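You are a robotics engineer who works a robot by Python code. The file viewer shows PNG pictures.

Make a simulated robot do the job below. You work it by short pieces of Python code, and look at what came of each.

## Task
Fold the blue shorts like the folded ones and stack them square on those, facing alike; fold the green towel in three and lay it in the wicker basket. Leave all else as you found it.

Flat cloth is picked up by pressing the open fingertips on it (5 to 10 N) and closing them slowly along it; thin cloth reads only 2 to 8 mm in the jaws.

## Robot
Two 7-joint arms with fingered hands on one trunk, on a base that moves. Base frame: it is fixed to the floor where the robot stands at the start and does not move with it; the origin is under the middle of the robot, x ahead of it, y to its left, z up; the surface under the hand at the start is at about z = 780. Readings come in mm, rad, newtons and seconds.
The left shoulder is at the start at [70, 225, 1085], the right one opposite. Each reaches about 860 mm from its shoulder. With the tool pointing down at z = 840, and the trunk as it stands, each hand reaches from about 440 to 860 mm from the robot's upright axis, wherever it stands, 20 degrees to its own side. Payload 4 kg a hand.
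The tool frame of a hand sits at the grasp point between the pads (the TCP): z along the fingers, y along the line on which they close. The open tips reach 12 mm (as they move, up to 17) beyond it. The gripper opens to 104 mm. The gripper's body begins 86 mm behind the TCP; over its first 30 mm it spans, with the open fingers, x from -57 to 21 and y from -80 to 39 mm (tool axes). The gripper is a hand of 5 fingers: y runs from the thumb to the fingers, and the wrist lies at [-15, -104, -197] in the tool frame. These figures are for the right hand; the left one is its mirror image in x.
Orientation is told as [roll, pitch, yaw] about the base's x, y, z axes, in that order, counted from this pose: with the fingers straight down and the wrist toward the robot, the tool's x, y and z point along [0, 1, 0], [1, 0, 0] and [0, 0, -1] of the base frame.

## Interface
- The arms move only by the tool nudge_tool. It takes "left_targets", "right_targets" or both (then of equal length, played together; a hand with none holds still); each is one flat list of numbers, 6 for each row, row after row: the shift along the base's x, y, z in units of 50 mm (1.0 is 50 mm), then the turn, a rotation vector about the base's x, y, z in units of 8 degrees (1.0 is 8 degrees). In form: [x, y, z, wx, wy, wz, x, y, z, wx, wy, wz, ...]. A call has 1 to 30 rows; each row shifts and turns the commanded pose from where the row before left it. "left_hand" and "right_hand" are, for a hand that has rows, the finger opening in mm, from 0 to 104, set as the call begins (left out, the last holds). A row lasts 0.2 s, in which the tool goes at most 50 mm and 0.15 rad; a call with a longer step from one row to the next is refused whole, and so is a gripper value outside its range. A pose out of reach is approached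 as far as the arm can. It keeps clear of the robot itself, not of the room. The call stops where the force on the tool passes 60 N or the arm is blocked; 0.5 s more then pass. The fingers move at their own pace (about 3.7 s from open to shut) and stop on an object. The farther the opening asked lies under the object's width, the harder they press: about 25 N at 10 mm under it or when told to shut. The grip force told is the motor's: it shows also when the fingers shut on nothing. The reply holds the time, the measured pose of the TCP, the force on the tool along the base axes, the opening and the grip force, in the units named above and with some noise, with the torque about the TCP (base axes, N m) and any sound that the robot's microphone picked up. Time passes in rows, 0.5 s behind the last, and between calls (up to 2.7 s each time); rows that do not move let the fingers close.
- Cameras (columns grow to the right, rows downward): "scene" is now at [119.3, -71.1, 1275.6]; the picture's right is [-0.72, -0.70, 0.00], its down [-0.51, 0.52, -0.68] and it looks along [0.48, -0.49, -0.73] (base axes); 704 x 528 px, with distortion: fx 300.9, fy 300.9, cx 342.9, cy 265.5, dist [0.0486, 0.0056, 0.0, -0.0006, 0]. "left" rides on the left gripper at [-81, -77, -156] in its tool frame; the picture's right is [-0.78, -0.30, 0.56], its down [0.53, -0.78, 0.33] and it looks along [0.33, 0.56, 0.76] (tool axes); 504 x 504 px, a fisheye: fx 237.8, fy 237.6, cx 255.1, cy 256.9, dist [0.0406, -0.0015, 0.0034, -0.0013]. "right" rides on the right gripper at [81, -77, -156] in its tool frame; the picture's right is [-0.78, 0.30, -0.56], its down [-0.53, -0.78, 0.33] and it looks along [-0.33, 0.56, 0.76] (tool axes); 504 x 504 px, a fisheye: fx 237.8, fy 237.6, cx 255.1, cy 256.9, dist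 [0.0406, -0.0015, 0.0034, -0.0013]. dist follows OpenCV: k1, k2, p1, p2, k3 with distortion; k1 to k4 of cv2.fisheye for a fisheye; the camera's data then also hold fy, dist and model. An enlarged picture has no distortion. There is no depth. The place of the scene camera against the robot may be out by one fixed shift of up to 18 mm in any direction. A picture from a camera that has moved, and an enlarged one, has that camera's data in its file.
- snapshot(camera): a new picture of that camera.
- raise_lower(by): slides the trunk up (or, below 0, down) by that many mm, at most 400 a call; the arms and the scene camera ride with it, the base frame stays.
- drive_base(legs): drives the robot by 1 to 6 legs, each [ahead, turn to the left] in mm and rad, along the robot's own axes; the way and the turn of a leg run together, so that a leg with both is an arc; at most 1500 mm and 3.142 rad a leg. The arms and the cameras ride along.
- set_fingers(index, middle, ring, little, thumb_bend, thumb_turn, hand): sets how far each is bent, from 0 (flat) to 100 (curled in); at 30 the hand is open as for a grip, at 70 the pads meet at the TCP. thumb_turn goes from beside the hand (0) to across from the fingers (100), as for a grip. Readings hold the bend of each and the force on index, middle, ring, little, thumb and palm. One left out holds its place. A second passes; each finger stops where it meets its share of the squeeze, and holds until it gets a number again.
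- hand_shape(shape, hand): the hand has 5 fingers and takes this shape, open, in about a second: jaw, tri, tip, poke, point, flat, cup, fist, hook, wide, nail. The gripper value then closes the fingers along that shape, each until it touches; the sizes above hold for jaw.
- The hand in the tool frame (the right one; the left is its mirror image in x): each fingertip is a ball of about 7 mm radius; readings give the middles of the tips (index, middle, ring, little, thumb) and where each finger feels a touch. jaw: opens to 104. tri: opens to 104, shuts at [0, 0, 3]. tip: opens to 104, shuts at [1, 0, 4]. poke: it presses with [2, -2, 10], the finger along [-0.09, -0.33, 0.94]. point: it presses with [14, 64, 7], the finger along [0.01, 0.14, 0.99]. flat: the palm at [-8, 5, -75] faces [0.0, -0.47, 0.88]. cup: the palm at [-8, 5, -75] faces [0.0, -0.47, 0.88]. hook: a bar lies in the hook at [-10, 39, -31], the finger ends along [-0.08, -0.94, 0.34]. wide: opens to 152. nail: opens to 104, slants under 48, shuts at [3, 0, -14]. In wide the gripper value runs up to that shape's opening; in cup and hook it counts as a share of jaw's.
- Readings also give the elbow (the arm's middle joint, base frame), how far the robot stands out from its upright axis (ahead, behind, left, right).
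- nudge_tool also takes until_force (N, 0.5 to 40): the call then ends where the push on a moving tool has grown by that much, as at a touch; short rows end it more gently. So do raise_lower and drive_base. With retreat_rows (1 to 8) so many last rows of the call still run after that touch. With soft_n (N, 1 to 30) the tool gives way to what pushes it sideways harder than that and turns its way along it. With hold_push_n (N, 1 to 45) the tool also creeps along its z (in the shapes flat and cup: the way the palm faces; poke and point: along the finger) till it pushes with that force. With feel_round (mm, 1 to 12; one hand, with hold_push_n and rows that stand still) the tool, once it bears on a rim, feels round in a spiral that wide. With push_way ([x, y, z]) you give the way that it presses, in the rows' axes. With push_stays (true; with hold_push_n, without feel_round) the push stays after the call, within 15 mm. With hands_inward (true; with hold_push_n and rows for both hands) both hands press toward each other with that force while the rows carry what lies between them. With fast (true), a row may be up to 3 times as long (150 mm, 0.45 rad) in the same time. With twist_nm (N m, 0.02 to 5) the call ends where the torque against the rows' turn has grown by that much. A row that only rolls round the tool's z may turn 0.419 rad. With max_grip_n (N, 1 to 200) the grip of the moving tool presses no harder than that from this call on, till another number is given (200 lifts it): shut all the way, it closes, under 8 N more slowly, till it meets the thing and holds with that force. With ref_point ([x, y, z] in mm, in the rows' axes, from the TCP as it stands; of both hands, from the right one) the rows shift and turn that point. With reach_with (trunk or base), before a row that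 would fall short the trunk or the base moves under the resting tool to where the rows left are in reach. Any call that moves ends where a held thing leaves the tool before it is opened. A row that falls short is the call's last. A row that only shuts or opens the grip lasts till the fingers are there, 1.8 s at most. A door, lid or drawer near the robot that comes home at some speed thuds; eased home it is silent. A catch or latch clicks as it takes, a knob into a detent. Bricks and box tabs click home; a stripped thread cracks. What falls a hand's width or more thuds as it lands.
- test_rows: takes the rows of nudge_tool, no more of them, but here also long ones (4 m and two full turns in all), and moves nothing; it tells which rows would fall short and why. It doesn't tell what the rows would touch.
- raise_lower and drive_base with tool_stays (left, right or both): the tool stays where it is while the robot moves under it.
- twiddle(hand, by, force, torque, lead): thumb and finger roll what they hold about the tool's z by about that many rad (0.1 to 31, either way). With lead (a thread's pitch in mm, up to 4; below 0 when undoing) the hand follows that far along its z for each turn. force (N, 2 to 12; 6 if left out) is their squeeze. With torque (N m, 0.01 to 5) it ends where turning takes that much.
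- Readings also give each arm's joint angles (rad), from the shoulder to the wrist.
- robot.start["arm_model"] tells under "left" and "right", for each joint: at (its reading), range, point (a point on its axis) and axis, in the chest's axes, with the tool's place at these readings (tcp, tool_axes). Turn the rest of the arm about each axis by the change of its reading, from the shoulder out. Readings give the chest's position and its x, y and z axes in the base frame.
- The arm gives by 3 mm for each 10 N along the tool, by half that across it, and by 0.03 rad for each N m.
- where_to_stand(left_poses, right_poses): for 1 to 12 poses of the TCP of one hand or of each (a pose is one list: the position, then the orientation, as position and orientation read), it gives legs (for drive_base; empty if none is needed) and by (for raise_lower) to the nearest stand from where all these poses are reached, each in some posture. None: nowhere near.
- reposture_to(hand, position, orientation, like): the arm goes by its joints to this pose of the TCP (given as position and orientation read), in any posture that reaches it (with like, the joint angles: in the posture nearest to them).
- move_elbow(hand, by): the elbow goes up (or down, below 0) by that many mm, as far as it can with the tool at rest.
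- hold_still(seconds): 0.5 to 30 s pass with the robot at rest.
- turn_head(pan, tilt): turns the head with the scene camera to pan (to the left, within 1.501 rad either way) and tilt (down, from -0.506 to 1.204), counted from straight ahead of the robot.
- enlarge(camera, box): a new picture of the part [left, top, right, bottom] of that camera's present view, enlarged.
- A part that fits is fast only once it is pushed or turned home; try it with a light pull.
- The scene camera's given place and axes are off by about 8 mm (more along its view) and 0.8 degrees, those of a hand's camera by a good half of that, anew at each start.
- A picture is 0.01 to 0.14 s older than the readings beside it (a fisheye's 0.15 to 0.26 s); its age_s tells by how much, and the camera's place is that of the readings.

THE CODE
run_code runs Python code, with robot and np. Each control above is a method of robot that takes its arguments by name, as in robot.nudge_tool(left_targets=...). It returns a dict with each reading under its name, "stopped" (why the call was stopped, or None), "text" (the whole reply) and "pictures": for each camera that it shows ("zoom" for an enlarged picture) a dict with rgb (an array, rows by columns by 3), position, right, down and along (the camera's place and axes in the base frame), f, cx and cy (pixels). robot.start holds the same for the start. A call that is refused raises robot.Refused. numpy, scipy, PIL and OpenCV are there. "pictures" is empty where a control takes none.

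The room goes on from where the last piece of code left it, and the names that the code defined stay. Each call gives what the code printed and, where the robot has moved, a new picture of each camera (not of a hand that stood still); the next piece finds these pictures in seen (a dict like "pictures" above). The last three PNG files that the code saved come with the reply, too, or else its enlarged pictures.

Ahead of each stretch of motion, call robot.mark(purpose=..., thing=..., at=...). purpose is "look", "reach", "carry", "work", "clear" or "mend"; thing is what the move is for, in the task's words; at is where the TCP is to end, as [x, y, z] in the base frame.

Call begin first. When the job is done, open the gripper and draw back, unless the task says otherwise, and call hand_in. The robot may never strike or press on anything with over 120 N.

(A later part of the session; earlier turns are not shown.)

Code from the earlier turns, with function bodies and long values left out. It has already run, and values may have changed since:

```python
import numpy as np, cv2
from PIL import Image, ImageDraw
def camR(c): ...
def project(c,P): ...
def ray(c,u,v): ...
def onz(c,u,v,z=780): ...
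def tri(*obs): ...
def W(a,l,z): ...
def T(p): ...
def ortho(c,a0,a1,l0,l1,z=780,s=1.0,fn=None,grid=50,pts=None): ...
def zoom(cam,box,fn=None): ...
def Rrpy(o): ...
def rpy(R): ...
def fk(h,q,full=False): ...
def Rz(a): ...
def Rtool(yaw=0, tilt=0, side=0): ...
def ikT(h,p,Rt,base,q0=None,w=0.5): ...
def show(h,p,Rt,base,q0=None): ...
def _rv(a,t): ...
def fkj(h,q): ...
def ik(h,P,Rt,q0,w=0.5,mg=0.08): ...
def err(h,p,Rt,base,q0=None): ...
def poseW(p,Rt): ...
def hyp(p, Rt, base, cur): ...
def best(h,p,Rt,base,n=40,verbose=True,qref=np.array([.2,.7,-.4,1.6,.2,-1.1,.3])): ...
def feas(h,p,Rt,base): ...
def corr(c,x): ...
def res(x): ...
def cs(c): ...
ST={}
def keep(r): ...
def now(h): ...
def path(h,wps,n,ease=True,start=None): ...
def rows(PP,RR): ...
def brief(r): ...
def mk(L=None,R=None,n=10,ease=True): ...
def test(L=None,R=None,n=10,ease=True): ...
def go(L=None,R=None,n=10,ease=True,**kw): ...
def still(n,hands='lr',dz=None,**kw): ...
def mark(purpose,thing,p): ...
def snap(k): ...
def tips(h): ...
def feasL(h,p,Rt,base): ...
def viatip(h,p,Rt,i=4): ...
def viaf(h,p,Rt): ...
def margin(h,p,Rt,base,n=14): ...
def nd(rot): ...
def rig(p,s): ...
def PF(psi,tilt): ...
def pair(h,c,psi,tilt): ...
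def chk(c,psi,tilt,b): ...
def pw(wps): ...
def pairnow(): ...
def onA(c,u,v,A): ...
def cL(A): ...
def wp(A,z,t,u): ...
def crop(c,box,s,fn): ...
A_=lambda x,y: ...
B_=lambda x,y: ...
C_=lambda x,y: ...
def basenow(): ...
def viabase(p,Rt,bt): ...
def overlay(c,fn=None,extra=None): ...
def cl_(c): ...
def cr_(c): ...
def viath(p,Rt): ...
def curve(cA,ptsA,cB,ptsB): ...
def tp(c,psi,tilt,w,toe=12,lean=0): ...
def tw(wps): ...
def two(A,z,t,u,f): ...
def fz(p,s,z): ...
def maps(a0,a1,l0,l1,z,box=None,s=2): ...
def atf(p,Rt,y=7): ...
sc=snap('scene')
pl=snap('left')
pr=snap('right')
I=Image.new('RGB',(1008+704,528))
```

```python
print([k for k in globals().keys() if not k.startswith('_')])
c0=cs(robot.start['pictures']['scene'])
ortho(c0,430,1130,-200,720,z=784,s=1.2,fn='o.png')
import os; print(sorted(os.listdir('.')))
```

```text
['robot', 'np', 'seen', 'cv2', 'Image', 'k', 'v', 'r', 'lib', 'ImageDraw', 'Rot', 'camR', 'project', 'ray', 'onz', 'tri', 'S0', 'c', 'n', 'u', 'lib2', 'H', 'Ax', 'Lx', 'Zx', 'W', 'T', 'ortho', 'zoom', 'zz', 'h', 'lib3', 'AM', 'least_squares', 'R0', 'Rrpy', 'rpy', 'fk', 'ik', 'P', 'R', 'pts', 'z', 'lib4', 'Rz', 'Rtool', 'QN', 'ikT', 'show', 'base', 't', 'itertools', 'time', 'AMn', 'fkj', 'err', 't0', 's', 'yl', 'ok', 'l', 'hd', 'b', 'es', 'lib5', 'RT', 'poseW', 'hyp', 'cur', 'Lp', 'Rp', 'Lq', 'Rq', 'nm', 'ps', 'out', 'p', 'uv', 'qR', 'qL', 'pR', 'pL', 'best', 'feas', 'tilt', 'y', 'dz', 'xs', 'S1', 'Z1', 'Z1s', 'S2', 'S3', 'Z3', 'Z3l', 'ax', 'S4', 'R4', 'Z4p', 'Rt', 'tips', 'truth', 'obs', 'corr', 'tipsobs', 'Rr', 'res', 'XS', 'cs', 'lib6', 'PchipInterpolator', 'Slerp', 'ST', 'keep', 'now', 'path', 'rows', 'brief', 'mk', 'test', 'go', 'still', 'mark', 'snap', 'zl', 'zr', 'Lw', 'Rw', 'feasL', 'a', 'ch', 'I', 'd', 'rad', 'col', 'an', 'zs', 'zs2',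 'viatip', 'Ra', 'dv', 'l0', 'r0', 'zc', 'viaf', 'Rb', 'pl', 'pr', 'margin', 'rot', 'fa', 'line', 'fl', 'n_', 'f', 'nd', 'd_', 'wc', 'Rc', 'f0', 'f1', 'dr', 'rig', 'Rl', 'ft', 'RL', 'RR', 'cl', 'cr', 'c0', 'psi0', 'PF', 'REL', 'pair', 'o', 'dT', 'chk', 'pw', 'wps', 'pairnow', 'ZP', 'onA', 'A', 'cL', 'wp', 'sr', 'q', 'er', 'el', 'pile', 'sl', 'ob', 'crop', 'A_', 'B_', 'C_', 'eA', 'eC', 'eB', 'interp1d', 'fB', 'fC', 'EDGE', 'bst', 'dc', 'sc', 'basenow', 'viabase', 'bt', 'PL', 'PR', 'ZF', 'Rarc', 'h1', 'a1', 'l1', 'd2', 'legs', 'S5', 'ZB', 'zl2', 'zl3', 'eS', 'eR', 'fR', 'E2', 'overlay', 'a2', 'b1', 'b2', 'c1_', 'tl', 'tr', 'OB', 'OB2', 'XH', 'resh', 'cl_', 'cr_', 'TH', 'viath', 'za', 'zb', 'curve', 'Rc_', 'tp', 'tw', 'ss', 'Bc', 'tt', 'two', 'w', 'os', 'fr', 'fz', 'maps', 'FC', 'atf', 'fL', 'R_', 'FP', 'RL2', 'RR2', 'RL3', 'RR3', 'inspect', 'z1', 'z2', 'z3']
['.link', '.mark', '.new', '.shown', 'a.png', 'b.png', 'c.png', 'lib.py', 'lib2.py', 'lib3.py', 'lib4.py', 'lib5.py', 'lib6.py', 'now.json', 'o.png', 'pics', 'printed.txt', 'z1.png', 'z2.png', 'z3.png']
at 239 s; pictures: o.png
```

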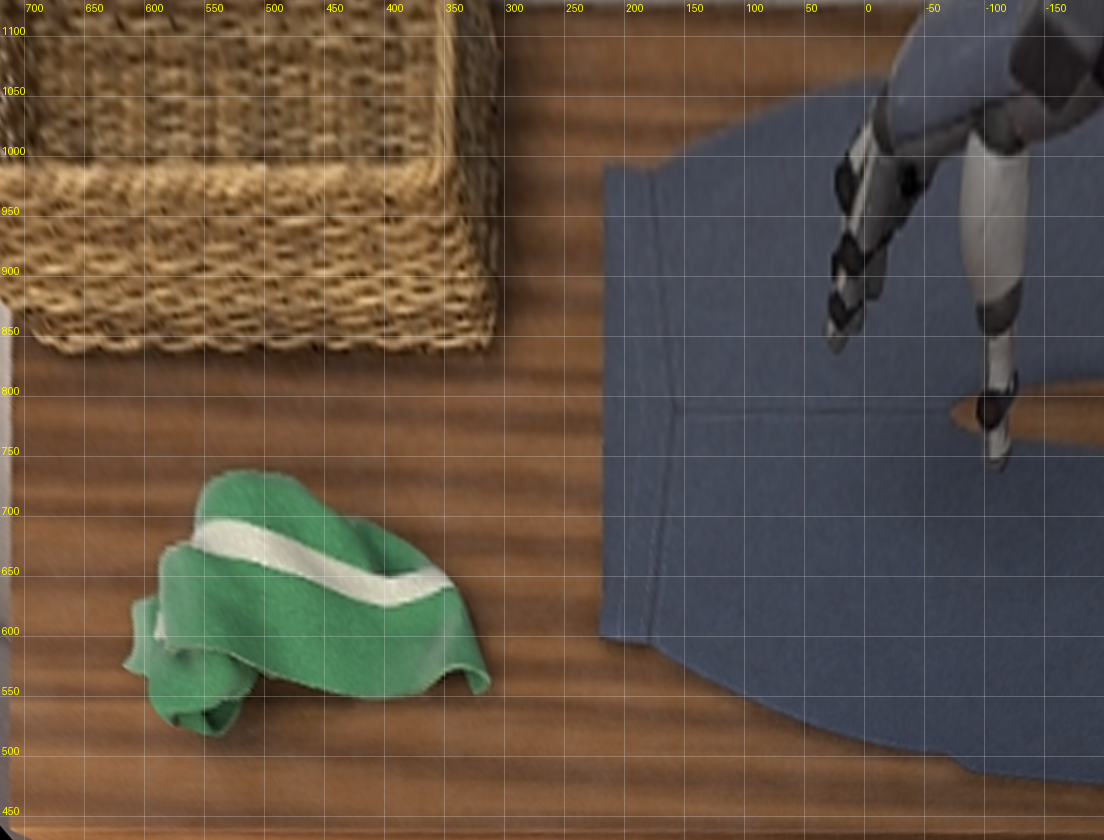

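```python
z1=zoom('scene',[335,285,435,360],'z1.png')
z2=zoom('left',[215,305,335,425],'z2.png')
z3=zoom('right',[0,150,130,280],'z3.png')
```

```text
at 243 s; pictures: z1.png, z2.png, z3.png
```

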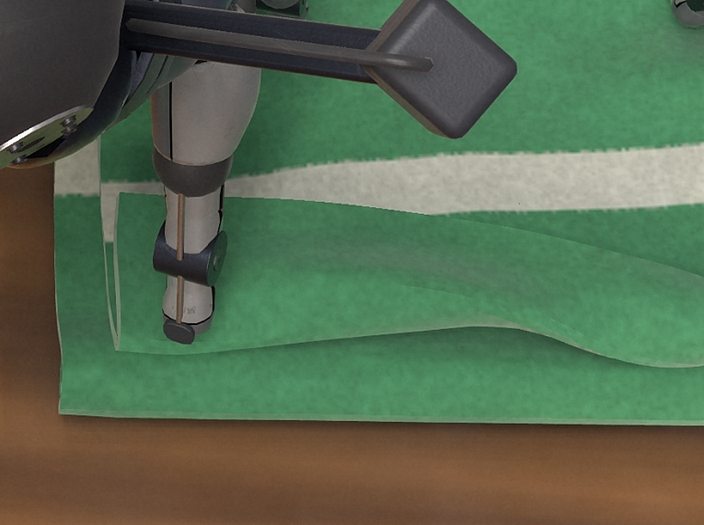

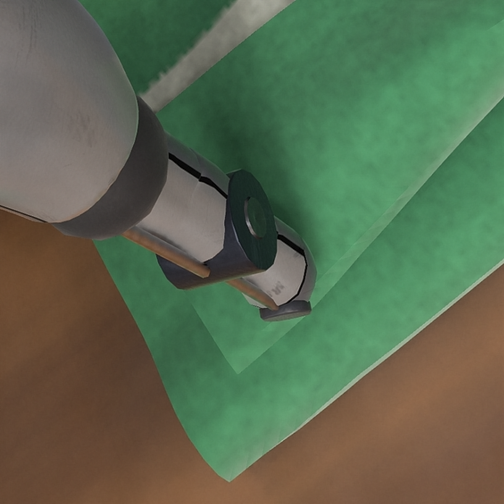

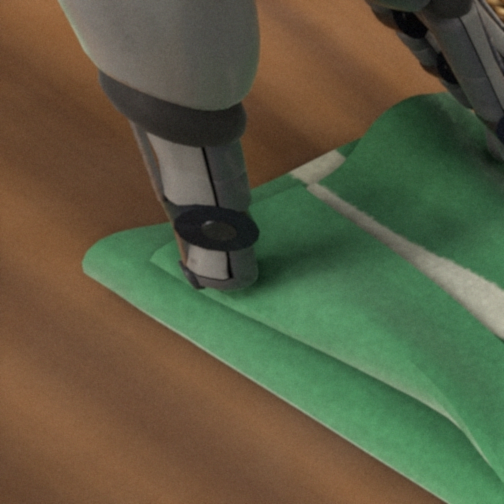

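```python
brief(ST['r'])
def tipoff(h,op,i):
    o=np.array([[6,59,3],[-11,59,4],[-28,60,0],[-43,57,-19],[0,-60,2]],float); s=np.array([[6,7,4],[-11,7,4],[-27,8,0],[-42,10,-12],[0,-8,3]],float)
    v=s[i]+(o[i]-s[i])*op/104
    if h=='left': v=v*[-1,1,1]
    return v
def attip(h,p,Rt,op,i): return tuple(np.array(p,float)-Rt@tipoff(h,op,i))
RLp=Rtool(-8,-8,-33)
pLp=attip('left',(728,233,801.5),RLp,12,2)
print(np.round(pLp),[np.round(np.array(pLp)+RLp@tipoff('left',12,i)) for i in range(5)], 'cam',np.round(np.array(pLp)+RLp@[-81,-77,-156]),'wrist',np.round(np.array(pLp)+RLp@[15,-104,-197]))
Lw=[((680,203,832),Rtool(-12,-10,-14),.3),(tuple(np.array(pLp)+[-3,0,16]),RLp,.8),(pLp,RLp,1)]
print(robot.test_rows(**mk(Lw,None,17))['text'])
RRp=Rtool(12,14,24)
for p in [(630,90,807),(618,150,807),(565,185,803)]:
    q=attip('right',p,RRp,36,4)
    print(np.round(q),[np.round(np.array(q)+RRp@tipoff('right',36,i)) for i in range(5)],'cam',np.round(np.array(q)+RRp@[81,-77,-156]))
    b=basenow(); best('right',q,RRp,(b[0],b[1],b[2],1200))
```

```text
t 226.8 stopped None chest [ 185.  220. 1200.]
 left p [678.1 201.  809.5] o [-10.   2. -12.] F [ 2.2 -1.2 -1.4] w 101.0 g 0.1 ff [0.0, 0.1, 0.1, 0.1, 0.1, 0.0] elbow [440. 530. 929.]
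 right p [687.4  30.7 806.8] o [10.  3. 12.] F [ 0.6 -1.4  3.6] w 96.6 g 0.1 ff [0.0, 0.0, 0.0, 0.0, 0.0, 0.0] elbow [ 335. -174.  932.]
left joints allow a turn about the tool's z of: [3.84, -1.047] right joints allow a turn about the tool's z of: [1.396, -3.316]
[713. 212. 818.] [array([725., 203., 816.]), array([726., 217., 807.]), array([728., 233., 802.]), array([732., 252., 804.]), array([699., 213., 818.])] cam [ 664.  236. 1002.] wrist [649. 342. 988.]
every row is in reach
left fingertips at the last pose, as now bent (base frame): [[649.0, -457.0, 811.0], [661.0, -450.0, 800.0], [674.0, -440.0, 795.0], [691.0, -426.0, 802.0], [591.0, -356.0, 825.0]]
[654.  94. 816.] [array([677., 106., 821.]), array([682.,  91., 814.]), array([687.,  75., 811.]), array([689.,  56., 818.]), array([630.,  90., 807.])] cam [538.  80. 967.]
right (np.float64(654.3271258305133), np.float64(94.06735893981516), np.float64(815.6423630732203)) (np.float64(185.3792405864998), np.float64(220.28471839774227), np.float64(-5.26671212325805), 1200) [ 0.12  0.59 -0.54  1.98  0.61 -0.77  0.46] elbow [ 270. -188.  924.] n 38
[642. 154. 816.] [array([665., 166., 821.]), array([670., 151., 814.]), array([675., 135., 811.]), array([677., 116., 818.]), array([618., 150., 807.])] cam [526. 140. 967.]
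right (np.float64(642.3271258305133), np.float64(154.06735893981516), np.float64(815.6423630732203)) (np.float64(185.3792405864998), np.float64(220.28471839774227), np.float64(-5.26671212325805), 1200) [ 0.15  0.48 -0.66  2.01  0.39 -0.83  0.61] elbow [ 281. -157.  908.] n 38
[589. 189. 812.] [array([612., 201., 817.]), array([617., 186., 810.]), array([622., 170., 807.]), array([624., 151., 814.]), array([565., 185., 803.])] cam [473. 175. 963.]
right (np.float64(589.3271258305133), np.float64(189.06735893981516), np.float64(811.6423630732203)) (np.float64(185.3792405864998), np.float64(220.28471839774227), np.float64(-5.26671212325805), 1200) [ 0.05  0.47 -0.76  2.12  0.17 -0.86  0.75] elbow [ 252. -148.  900.] n 37
at 245 s; pictures: scene
```

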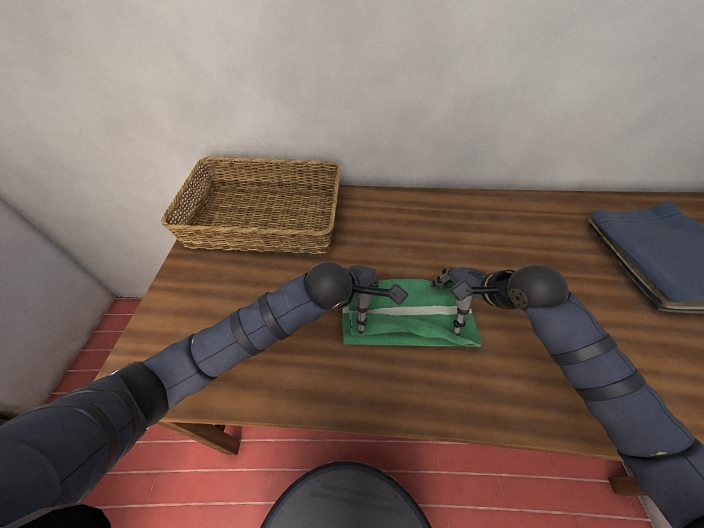

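```python
pLp=attip('left',(728,232,800),RLp,12,2)
Lw=[((680,203,832),Rtool(-12,-10,-14),.3),(tuple(np.array(pLp)+[-3,0,16]),RLp,.8),(pLp,RLp,1)]
mark('mend','green towel',pLp)
r=go(L=Lw,n=17,left_hand=12)
print(tips('left'))
sc=snap('scene'); pl=snap('left'); pr=snap('right')
I=Image.new('RGB',(1008+704,528))
I.paste(overlay(cl_(pl)),(0,0)); I.paste(overlay(cr_(pr)),(504,0)); I.paste(overlay(cs(zoom('scene',[320,255,500,390]))),(1008,0)); I.save('a.png')
maps(540,820,-80,330,802,box=[310,240,520,397])
```

```text
t 250.3 stopped None chest [ 185.  220. 1201.]
 left p [713.4 210.9 816.5] o [-33.   8.  -8.] F [ 1.3 -0.   0.9] w 12.0 g 0.0 ff [0.0, 0.0, 0.1, 0.0, 0.1, 0.0] elbow [424. 547. 926.]
 right p [686.7  30.5 807.1] o [10.  3. 12.] F [ 0.2 -1.   2.9] w 96.8 g 0.0 ff [0.1, 0.1, 0.1, 0.0, 0.0, 0.0] elbow [ 335. -174.  932.]
left joints allow a turn about the tool's z of: [3.142, -2.618]
[[724.63 201.22 814.77]
 [726.42 216.   805.13]
 [727.44 231.71 800.03]
 [733.63 250.76 800.9 ]
 [699.35 211.82 815.64]]
at 253 s; pictures: scene, right, left, a.png, t.png, c.png
```

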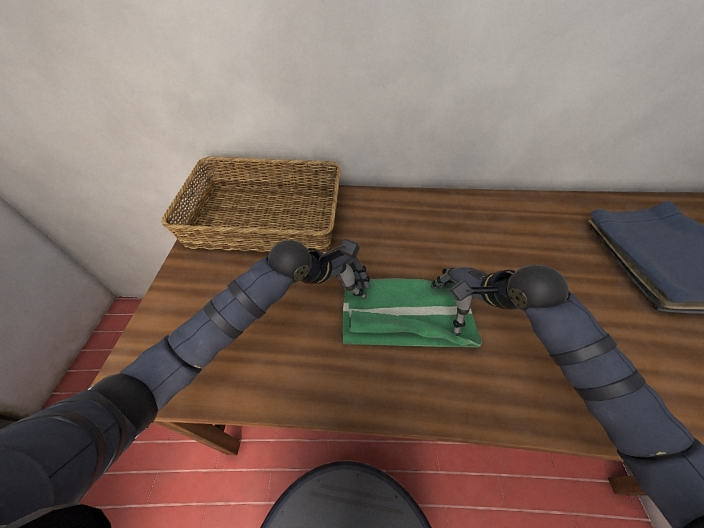

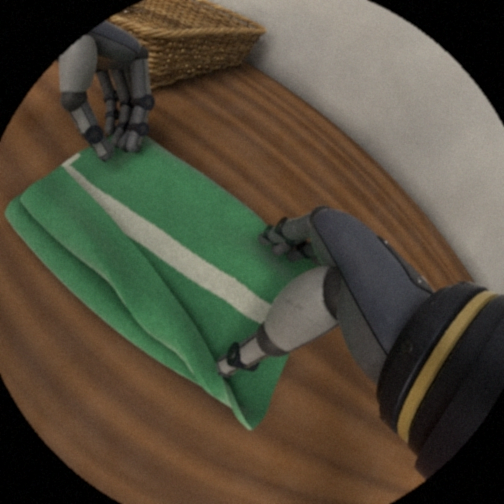

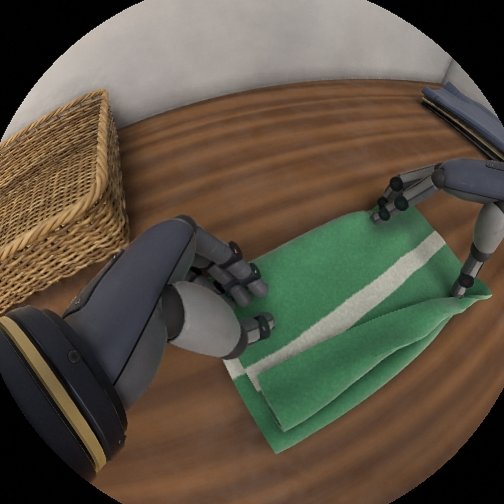

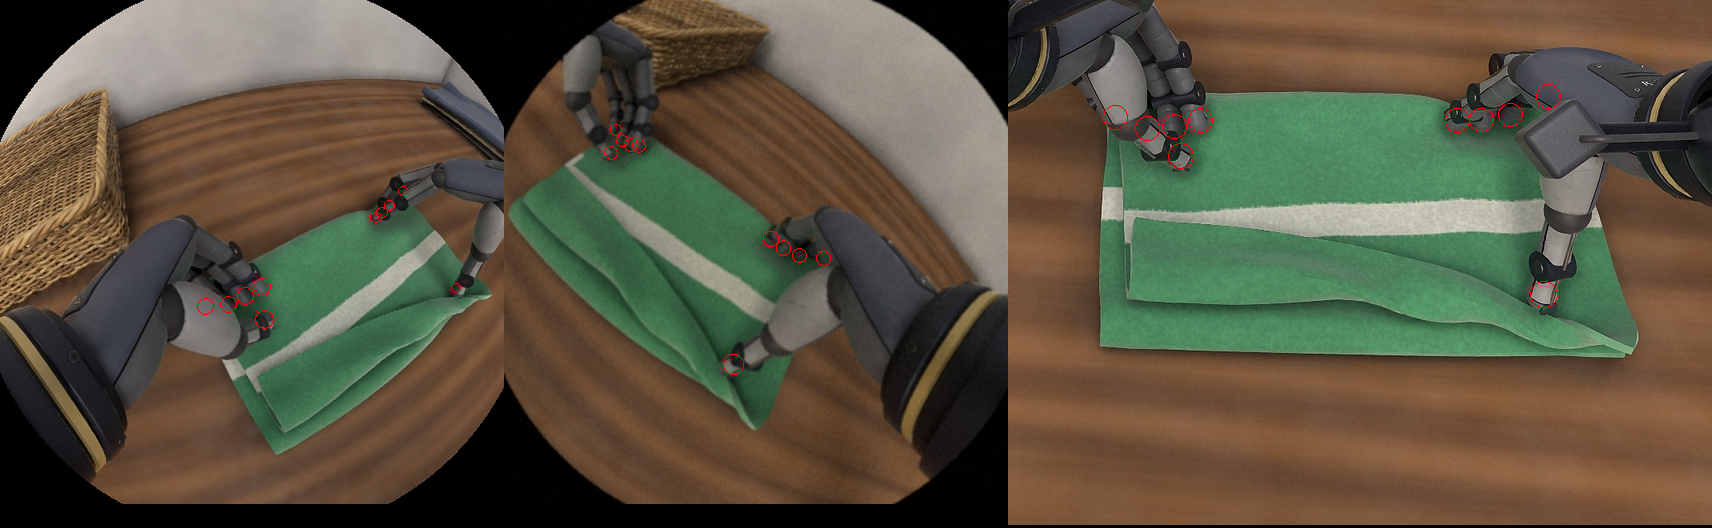

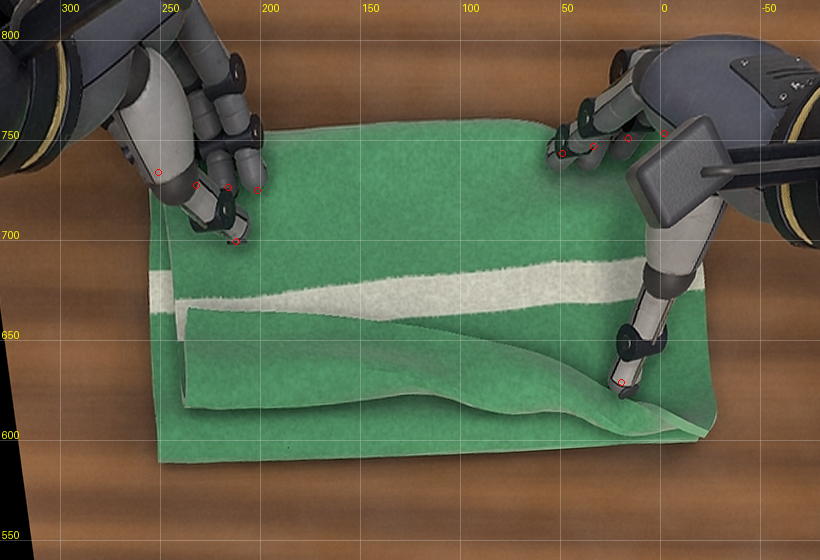

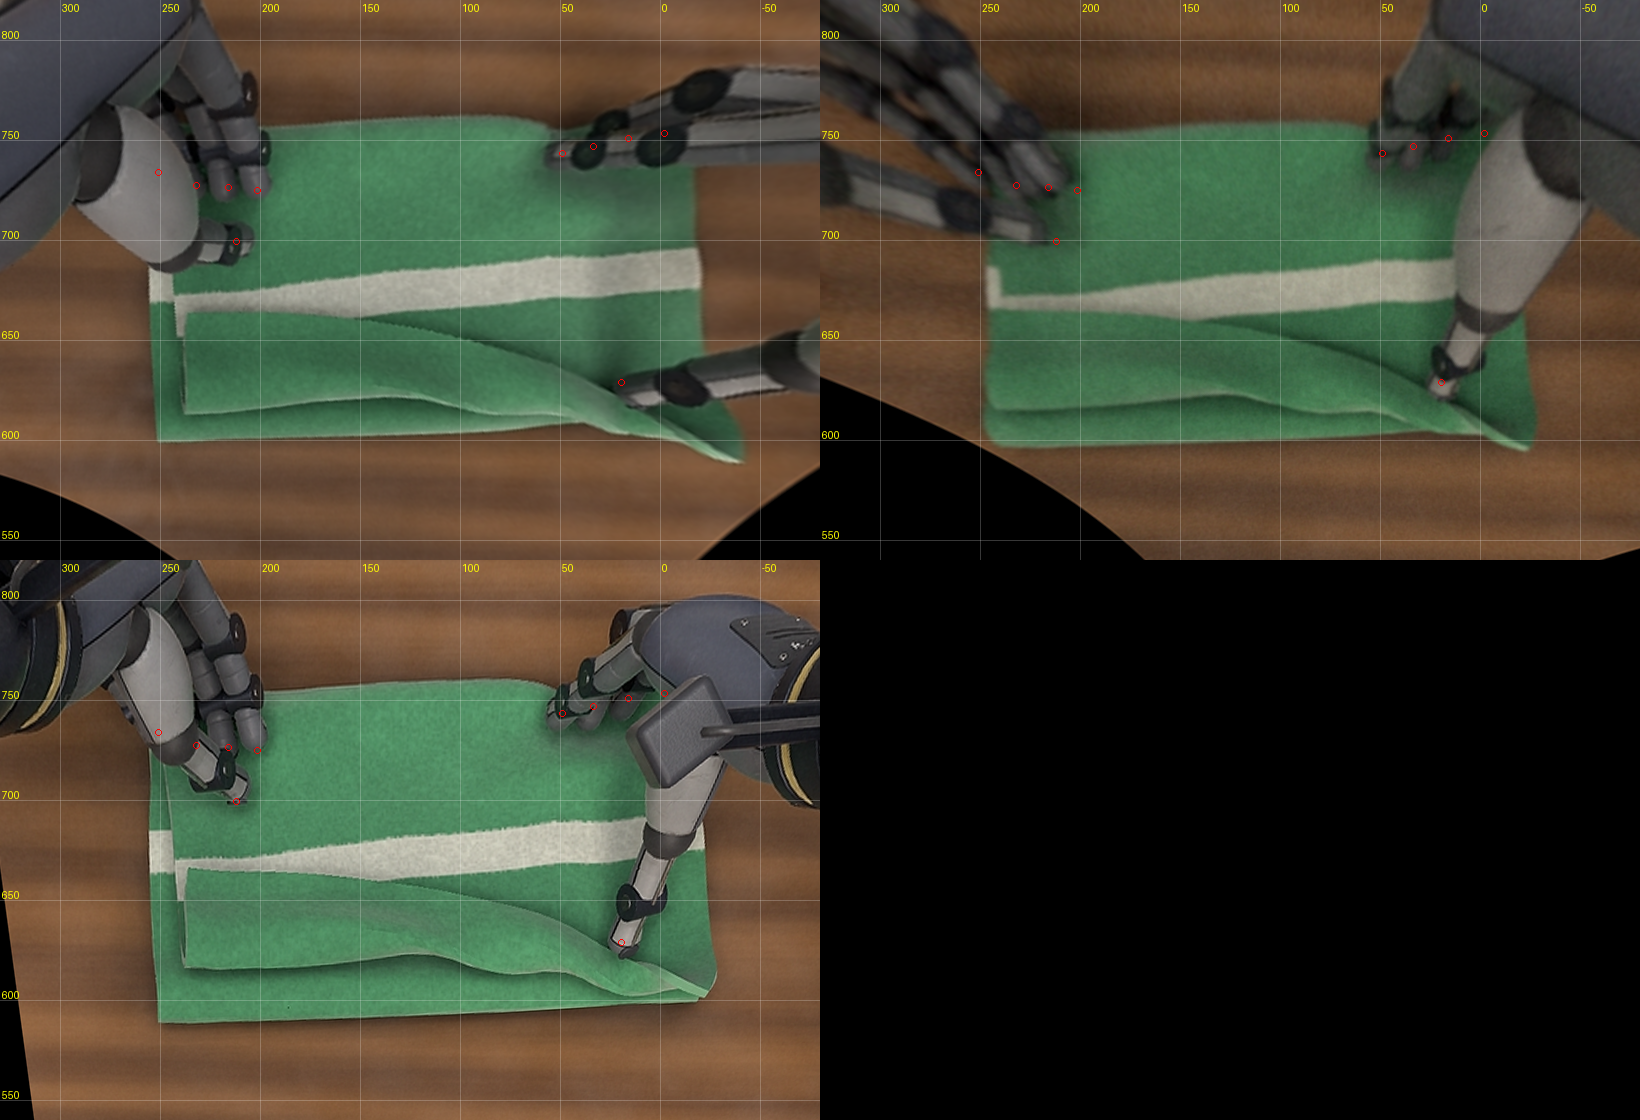

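```python
RLs=Rtool(-10,0.5,-10)
PM=(716,200,798.5)
p0=attip('left',PM,RLs,12,1); p1=attip('left',PM,RLs,104,1)
print([np.round(np.array(p0)+RLs@tipoff('left',12,i)) for i in range(5)]); print([np.round(np.array(p1)+RLs@tipoff('left',104,i)) for i in range(5)])
print('cams',np.round(np.array(p1)+RLs@[-81,-77,-156]),np.round(now('right')[0]+now('right')[1]@[81,-77,-156]))
mark('mend','green towel',p1)
r=go(L=[((709,204,820),Rtool(-9,-3,-20),.5),(p0,RLs,1)],n=7)
print(tips('left'))
```

```text
[array([713., 184., 802.]), array([716., 200., 798.]), array([720., 216., 800.]), array([724., 233., 810.]), array([688., 194., 801.])]
[array([713., 184., 802.]), array([716., 200., 798.]), array([720., 217., 799.]), array([720., 235., 816.]), array([597., 210., 801.])]
cams [570. 162. 971.] [609.  68. 978.]
t 255.2 stopped None chest [ 185.  220. 1201.]
 left p [701.9 192.8 804.9] o [-10.  -1. -10.] F [3.8 0.4 3. ] w 12.2 g 0.0 ff [0.0, 0.0, 0.0, 0.0, 0.0, 0.1] elbow [441. 512. 924.]
 right p [686.7  30.5 807. ] o [10.  3. 12.] F [-0.1 -1.4  2.9] w 101.7 g 0.2 ff [0.1, 0.1, 0.0, 0.1, 0.1, 0.1] elbow [ 335. -174.  932.]
left joints allow a turn about the tool's z of: [3.665, -1.222]
[[713.03 183.35 801.82]
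 [717.04 200.37 798.91]
 [720.47 216.01 801.03]
 [725.58 233.48 809.39]
 [688.3  195.24 801.82]]
at 255 s; pictures: scene, left
```

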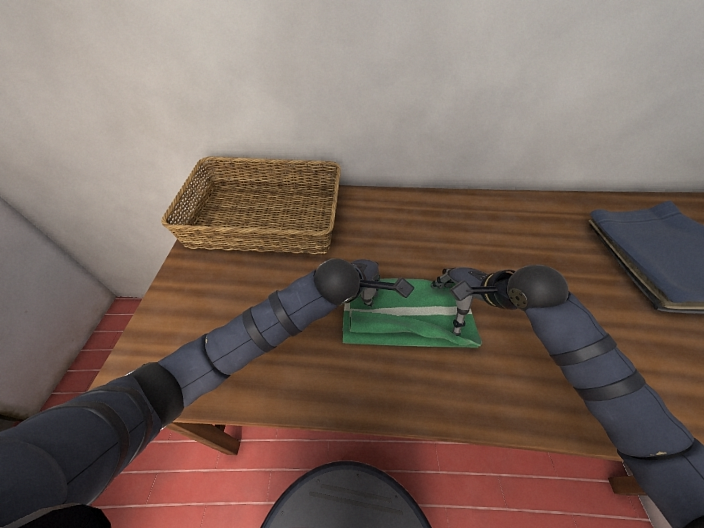

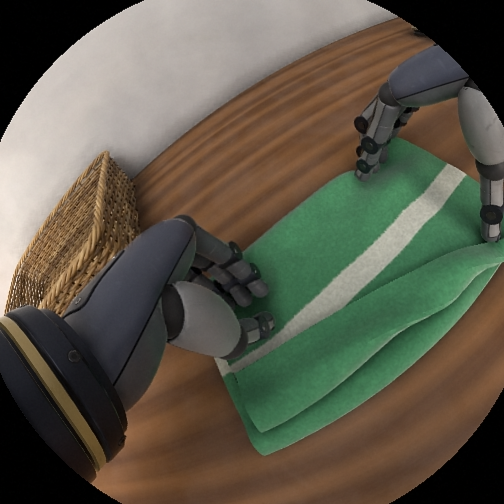

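```python
z1=zoom('left',[200,260,330,390],'z1.png')
z2=zoom('right',[40,110,170,240],'z2.png')
cL=cl_(z1); cR=cr_(z2)
```

```text
at 255 s; pictures: z1.png, z2.png
```

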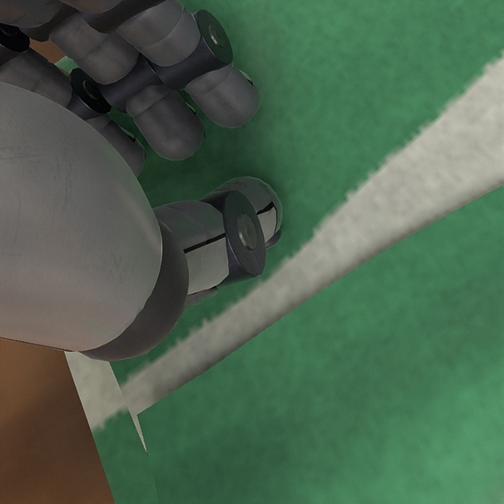

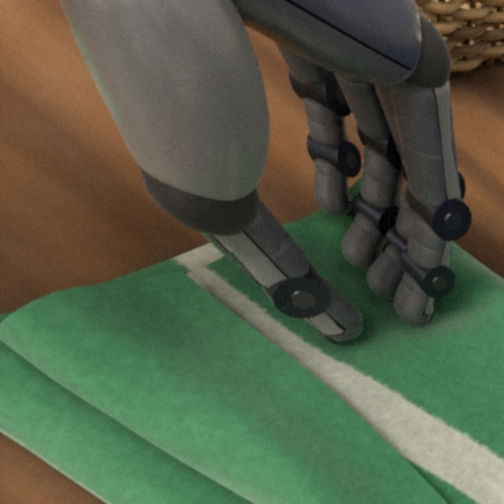

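```python
print('cuff corner',tri((cL,135,413),(cR,187,272)))
print('stripe corner',tri((cL,122,388),(cR,193,262)))
print('thumb',tri((cL,252,208),(cR,340,320)))
# line-based heights: intersect rays of right cam on stripe far edge with left cam's sheet
def match(cA,ptsA,cB,ptsB):
    out=[]
    for (u,v) in ptsA:
        bst=None
        for z in np.arange(780,825,.5):
            p=onz(cA,u,v,z); p=np.array(p)
            P=p if False else p
            uv=project(cB,P)
            pb=np.array(ptsB,float); d=[]
            for i in range(len(pb)-1):
                a,b=pb[i],pb[i+1]; t=np.clip((uv-a)@(b-a)/((b-a)@(b-a)),0,1); d.append(np.linalg.norm(a+t*(b-a)-uv))
            if bst is None or min(d)<bst[0]: bst=(min(d),T(P))
        out.append(bst); print(np.round(bst[0],1),np.round(bst[1],1))
z3=zoom('scene',[335,280,435,355],'z3.png')
print(onz(cL,122,388,795))
```

```text
cuff corner (array([ 613.92, -351.83,  800.29]), [0.8, 0.8])
stripe corner (array([ 615.39, -355.49,  804.31]), [0.2, 0.2])
thumb (array([ 592.02, -396.39,  805.08]), [0.4, 0.4])
[ 620.78 -354.85  795.  ]
at 255 s; pictures: z3.png
```

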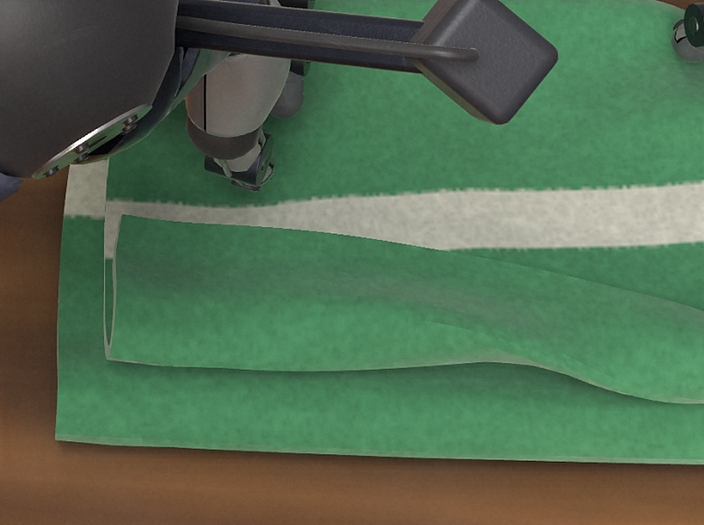

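```python
RLs2=Rtool(-10,2.5,-10)
PM=(717,200.4,796.5)
pa=attip('left',PM,RLs2,17,1); pb=attip('left',PM,RLs2,72,1)
print([np.round(np.array(pb)+RLs2@tipoff('left',72,i),1) for i in range(5)])
r=go(L=[(pa,RLs2,1/11),(attip('left',PM,RLs2,44,1),RLs2,6/11),(pb,RLs2,1)],n=11,ease=False,left_hand=72)
print(tips('left'))
z1=zoom('left',[170,250,380,460],'z1.png')
z2=zoom('right',[0,110,200,310],'z2.png')
z3=zoom('scene',[320,255,500,390],'z3.png')
```

```text
[array([714. , 184.1, 800.1]), array([717. , 200.4, 796.5]), array([720.9, 217.1, 797.6]), array([721.9, 234.9, 811.5]), array([629.4, 205.1, 796.3])]
t 258.0 stopped None chest [ 185.  220. 1201.]
 left p [672.8 196.6 802.2] o [-10.  -3. -10.] F [ 4.2 -2.8  6. ] w 37.0 g 0.7 ff [0.1, 0.0, 0.1, 0.0, 0.0, 0.0] elbow [418. 526. 915.]
 right p [686.7  30.8 807.1] o [10.  3. 12.] F [-0.9  0.1  2.7] w 101.9 g 0.0 ff [0.1, 0.0, 0.1, 0.0, 0.0, 0.1] elbow [ 335. -174.  932.]
left joints allow a turn about the tool's z of: [4.014, -1.222]
[[693.81 186.33 800.23]
 [703.65 201.73 797.74]
 [698.45 218.32 797.29]
 [702.38 235.2  807.37]
 [646.57 200.6  798.98]]
at 258 s; pictures: scene, left, z1.png, z2.png, z3.png
```

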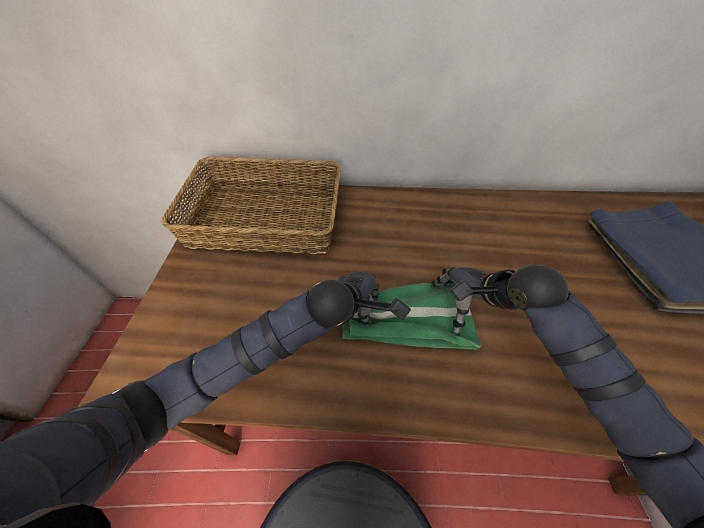

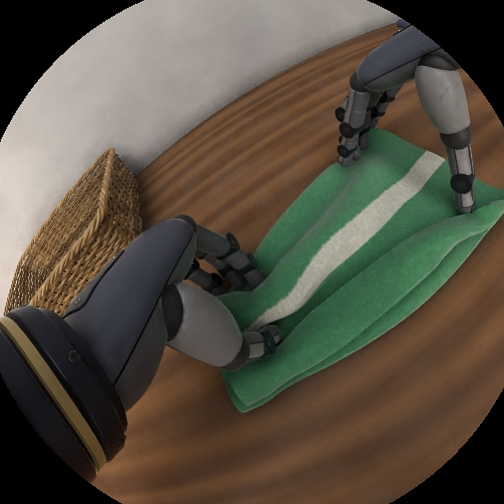

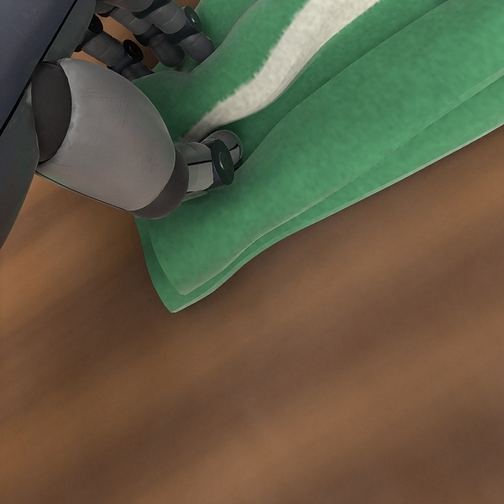

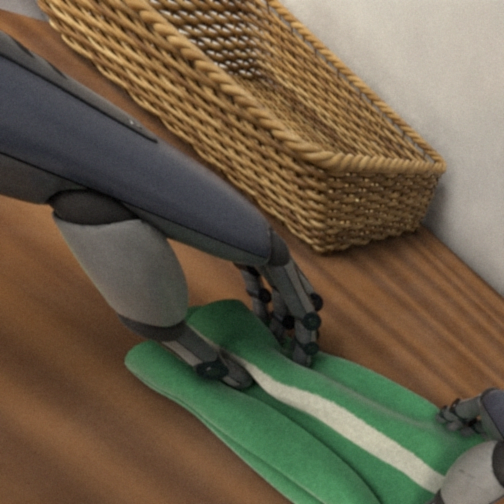

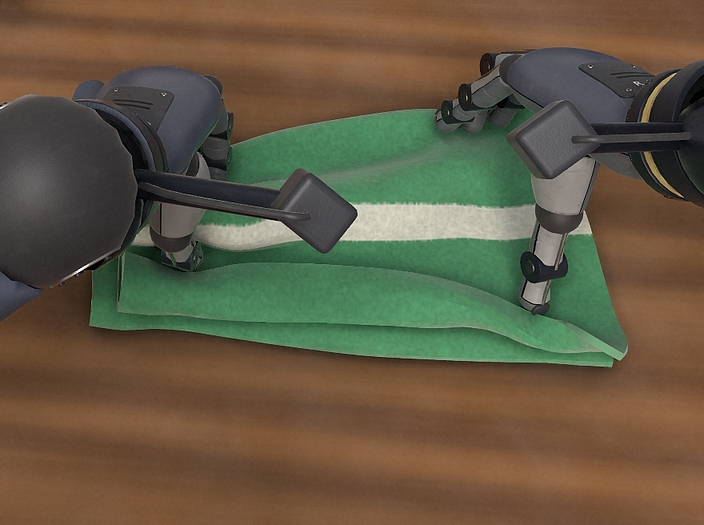

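```python
print(ST['r']['text'])
maps(540,820,-80,330,798,box=[310,240,520,397])
```

```text
time_s: 258.0
left_position: [586.4, -383.9, 802.2]
left_orientation: [-0.182, -0.045, -1.038]
left_wrist_force: [0.6, -5.0, 6.0]
left_torque: [0.43, 0.19, -0.01]
left_gripper_width: 37.0
left_grasp_force: 0.7
left_shape: jaw
left_bend: [58.0, 52.0, 60.0, 61.0, 55.0, 100.0]
left_finger forces: [0.1, 0.0, 0.1, 0.0, 0.0, 0.0]
left_fingertips: [[-5.8, 22.4, 4.1], [11.3, 29.3, 3.8], [26.5, 21.3, 1.1], [41.7, 22.7, -11.9], [-0.2, -26.6, 2.1]]
left_joint angles: [0.396, 0.358, -0.878, 1.913, 0.113, -1.299, 0.953]
left_elbow: [671.0, 24.0, 915.0]
right_position: [469.4, -502.1, 807.1]
right_orientation: [0.174, 0.05, -0.656]
right_wrist_force: [-0.5, 0.7, 2.7]
right_torque: [-0.03, 0.02, 0.24]
right_gripper_width: 101.9
right_grasp_force: 0.0
right_shape: jaw
right_bend: [30.0, 30.0, 30.0, 30.0, 30.0, 97.0]
right_finger forces: [0.1, 0.0, 0.1, 0.0, 0.0, 0.1]
right_fingertips: [[5.7, 59.1, 3.6], [-10.5, 59.6, 4.1], [-28.1, 60.3, 0.1], [-43.0, 58.0, -19.3], [0.4, -58.9, 1.5]]
right_joint angles: [0.347, 0.517, -0.518, 1.84, 0.599, -1.241, 0.368]
right_elbow: [85.0, -368.0, 932.0]
left joints allow a turn about the tool's z of: [4.014, -1.222]
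trunk travel left (down, up): [-696.0, 244.0]
robot x, y, heading: [286.9, 3.8, -0.957]
stands out: [600.0, 270.0, 400.0, 460.0]
chest position: [287.6, 2.3, 1200.6]
chest axes: [[0.5769, -0.8168, 0.0002], [0.8168, 0.5769, 0.0001], [-0.0002, 0.0001, 1.0]]
head pan, tilt: [0.152, 0.901]
at 258 s; pictures: t.png, c.png
```

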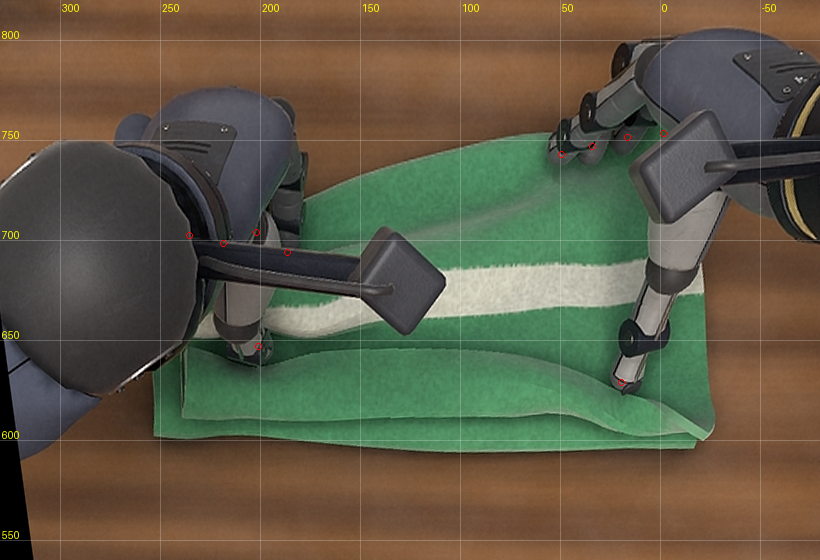

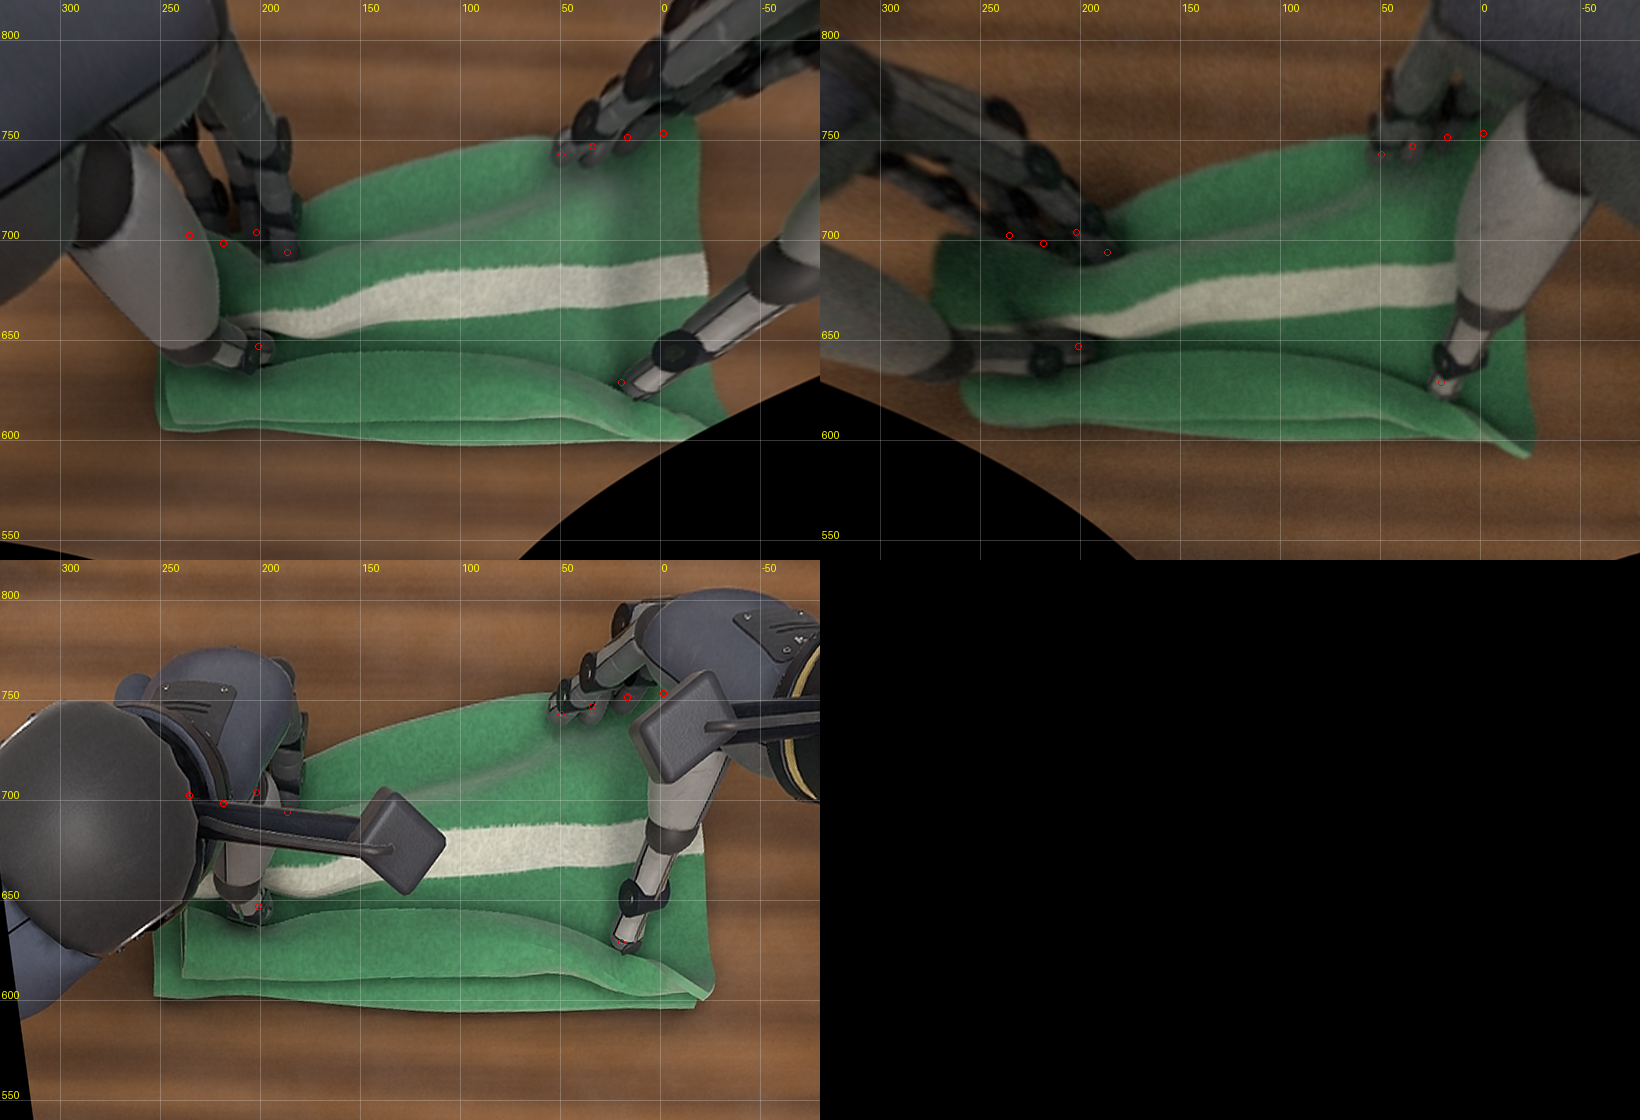

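```python
p,Rn=now('left')
r=go(L=[(tuple(p+[-1,0,3.5]),Rtool(-10,2,-10),.4),(tuple(p+[-4,0.5,3.5]),Rtool(-10,2,-10),1)],n=5,ease=False)
print(tips('left'),ST['r']['left_bend'])
z1=zoom('left',[170,250,380,460],'z1.png')
z2=zoom('right',[0,110,200,310],'z2.png')
z3=zoom('scene',[320,255,500,390],'z3.png')
```

```text
t 259.5 stopped None chest [ 185.  220. 1201.]
 left p [668.7 197.4 803.6] o [-10.  -2. -10.] F [ 2.8 -2.1  2.1] w 36.6 g 0.6 ff [0.0, 0.0, 0.0, 0.0, 0.0, 0.0] elbow [418. 526. 915.]
 right p [686.8  30.7 807.1] o [10.  3. 12.] F [-1.1 -0.   3. ] w 101.9 g 0.0 ff [0.2, 0.0, 0.1, 0.0, 0.0, 0.0] elbow [ 335. -174.  932.]
left joints allow a turn about the tool's z of: [4.014, -1.047]
[[689.36 186.19 801.32]
 [698.48 202.81 799.18]
 [693.06 220.17 798.34]
 [697.41 237.35 808.89]
 [642.98 201.13 799.79]] [58.0, 54.0, 60.0, 61.0, 56.0, 100.0]
at 259 s; pictures: scene, left, z1.png, z2.png, z3.png
```

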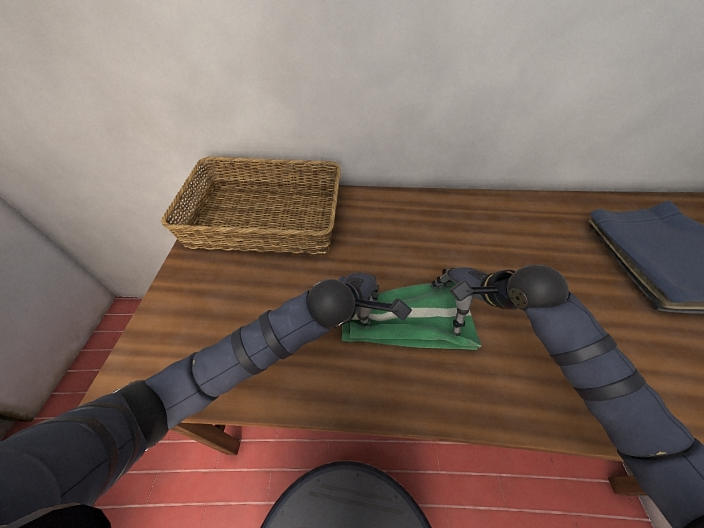

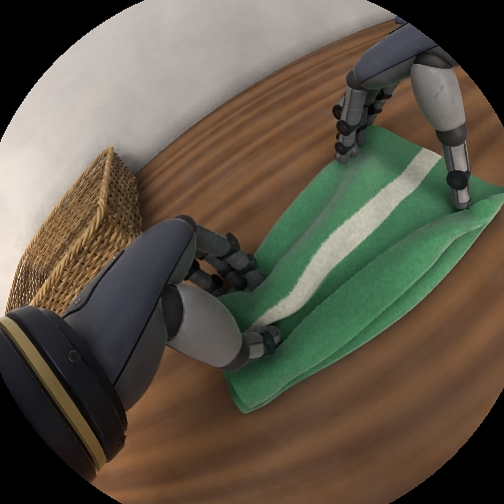

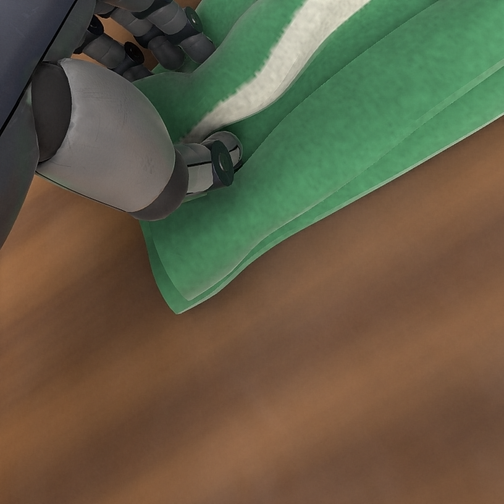

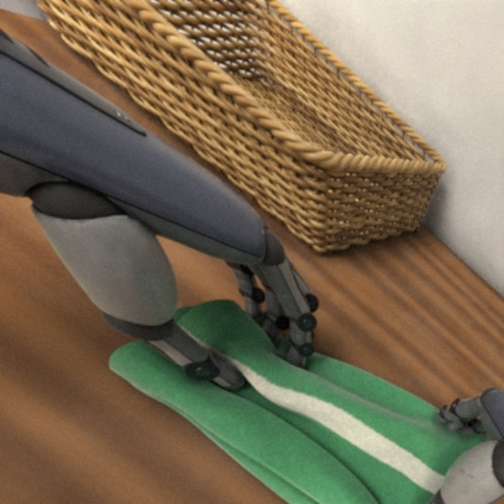

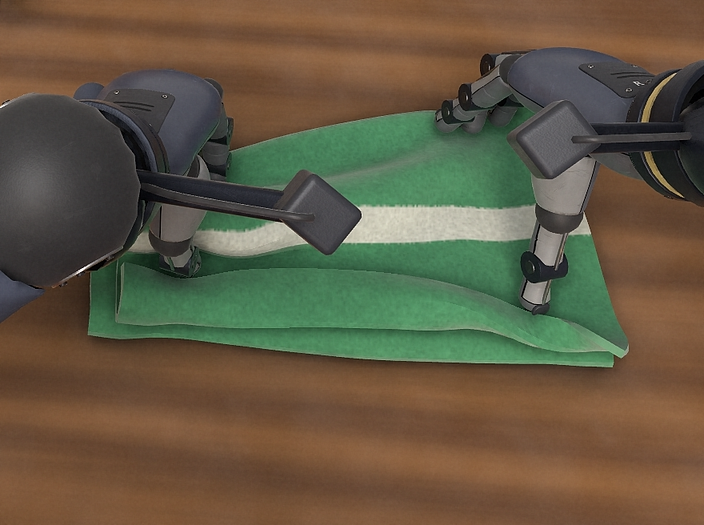

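```python
mark('mend','green towel',(690,200,845))
r=go(L=[((669,198,818),Rtool(-10,0,-10),.3),((690,202,848),Rtool(-10,-4,-12),1)],n=7,left_hand=70)
print(tips('left'),ST['r']['left_bend'])
z2=zoom('right',[0,110,200,310],'z2.png')
maps(540,820,-80,330,798,box=[310,240,520,397])
```

```text
t 261.4 stopped None chest [ 185.  220. 1201.]
 left p [689.4 202.7 847.9] o [-12.   4. -10.] F [ 0.6 -0.5  1. ] w 68.8 g 0.0 ff [0.0, 0.1, 0.0, 0.0, 0.0, 0.0] elbow [454. 517. 934.]
 right p [686.9  30.7 807.1] o [10.  3. 12.] F [-0.7 -0.6  2.4] w 101.7 g 0.1 ff [0.0, 0.0, 0.1, 0.1, 0.0, 0.0] elbow [ 335. -174.  932.]
left joints allow a turn about the tool's z of: [3.665, -0.873]
[[729.49 189.41 841.39]
 [732.13 205.22 838.89]
 [735.28 220.98 839.53]
 [741.42 238.79 848.88]
 [647.17 210.04 847.81]] [43.0, 43.0, 43.0, 43.0, 44.0, 99.0]
at 261 s; pictures: scene, left, z2.png, t.png, c.png
```

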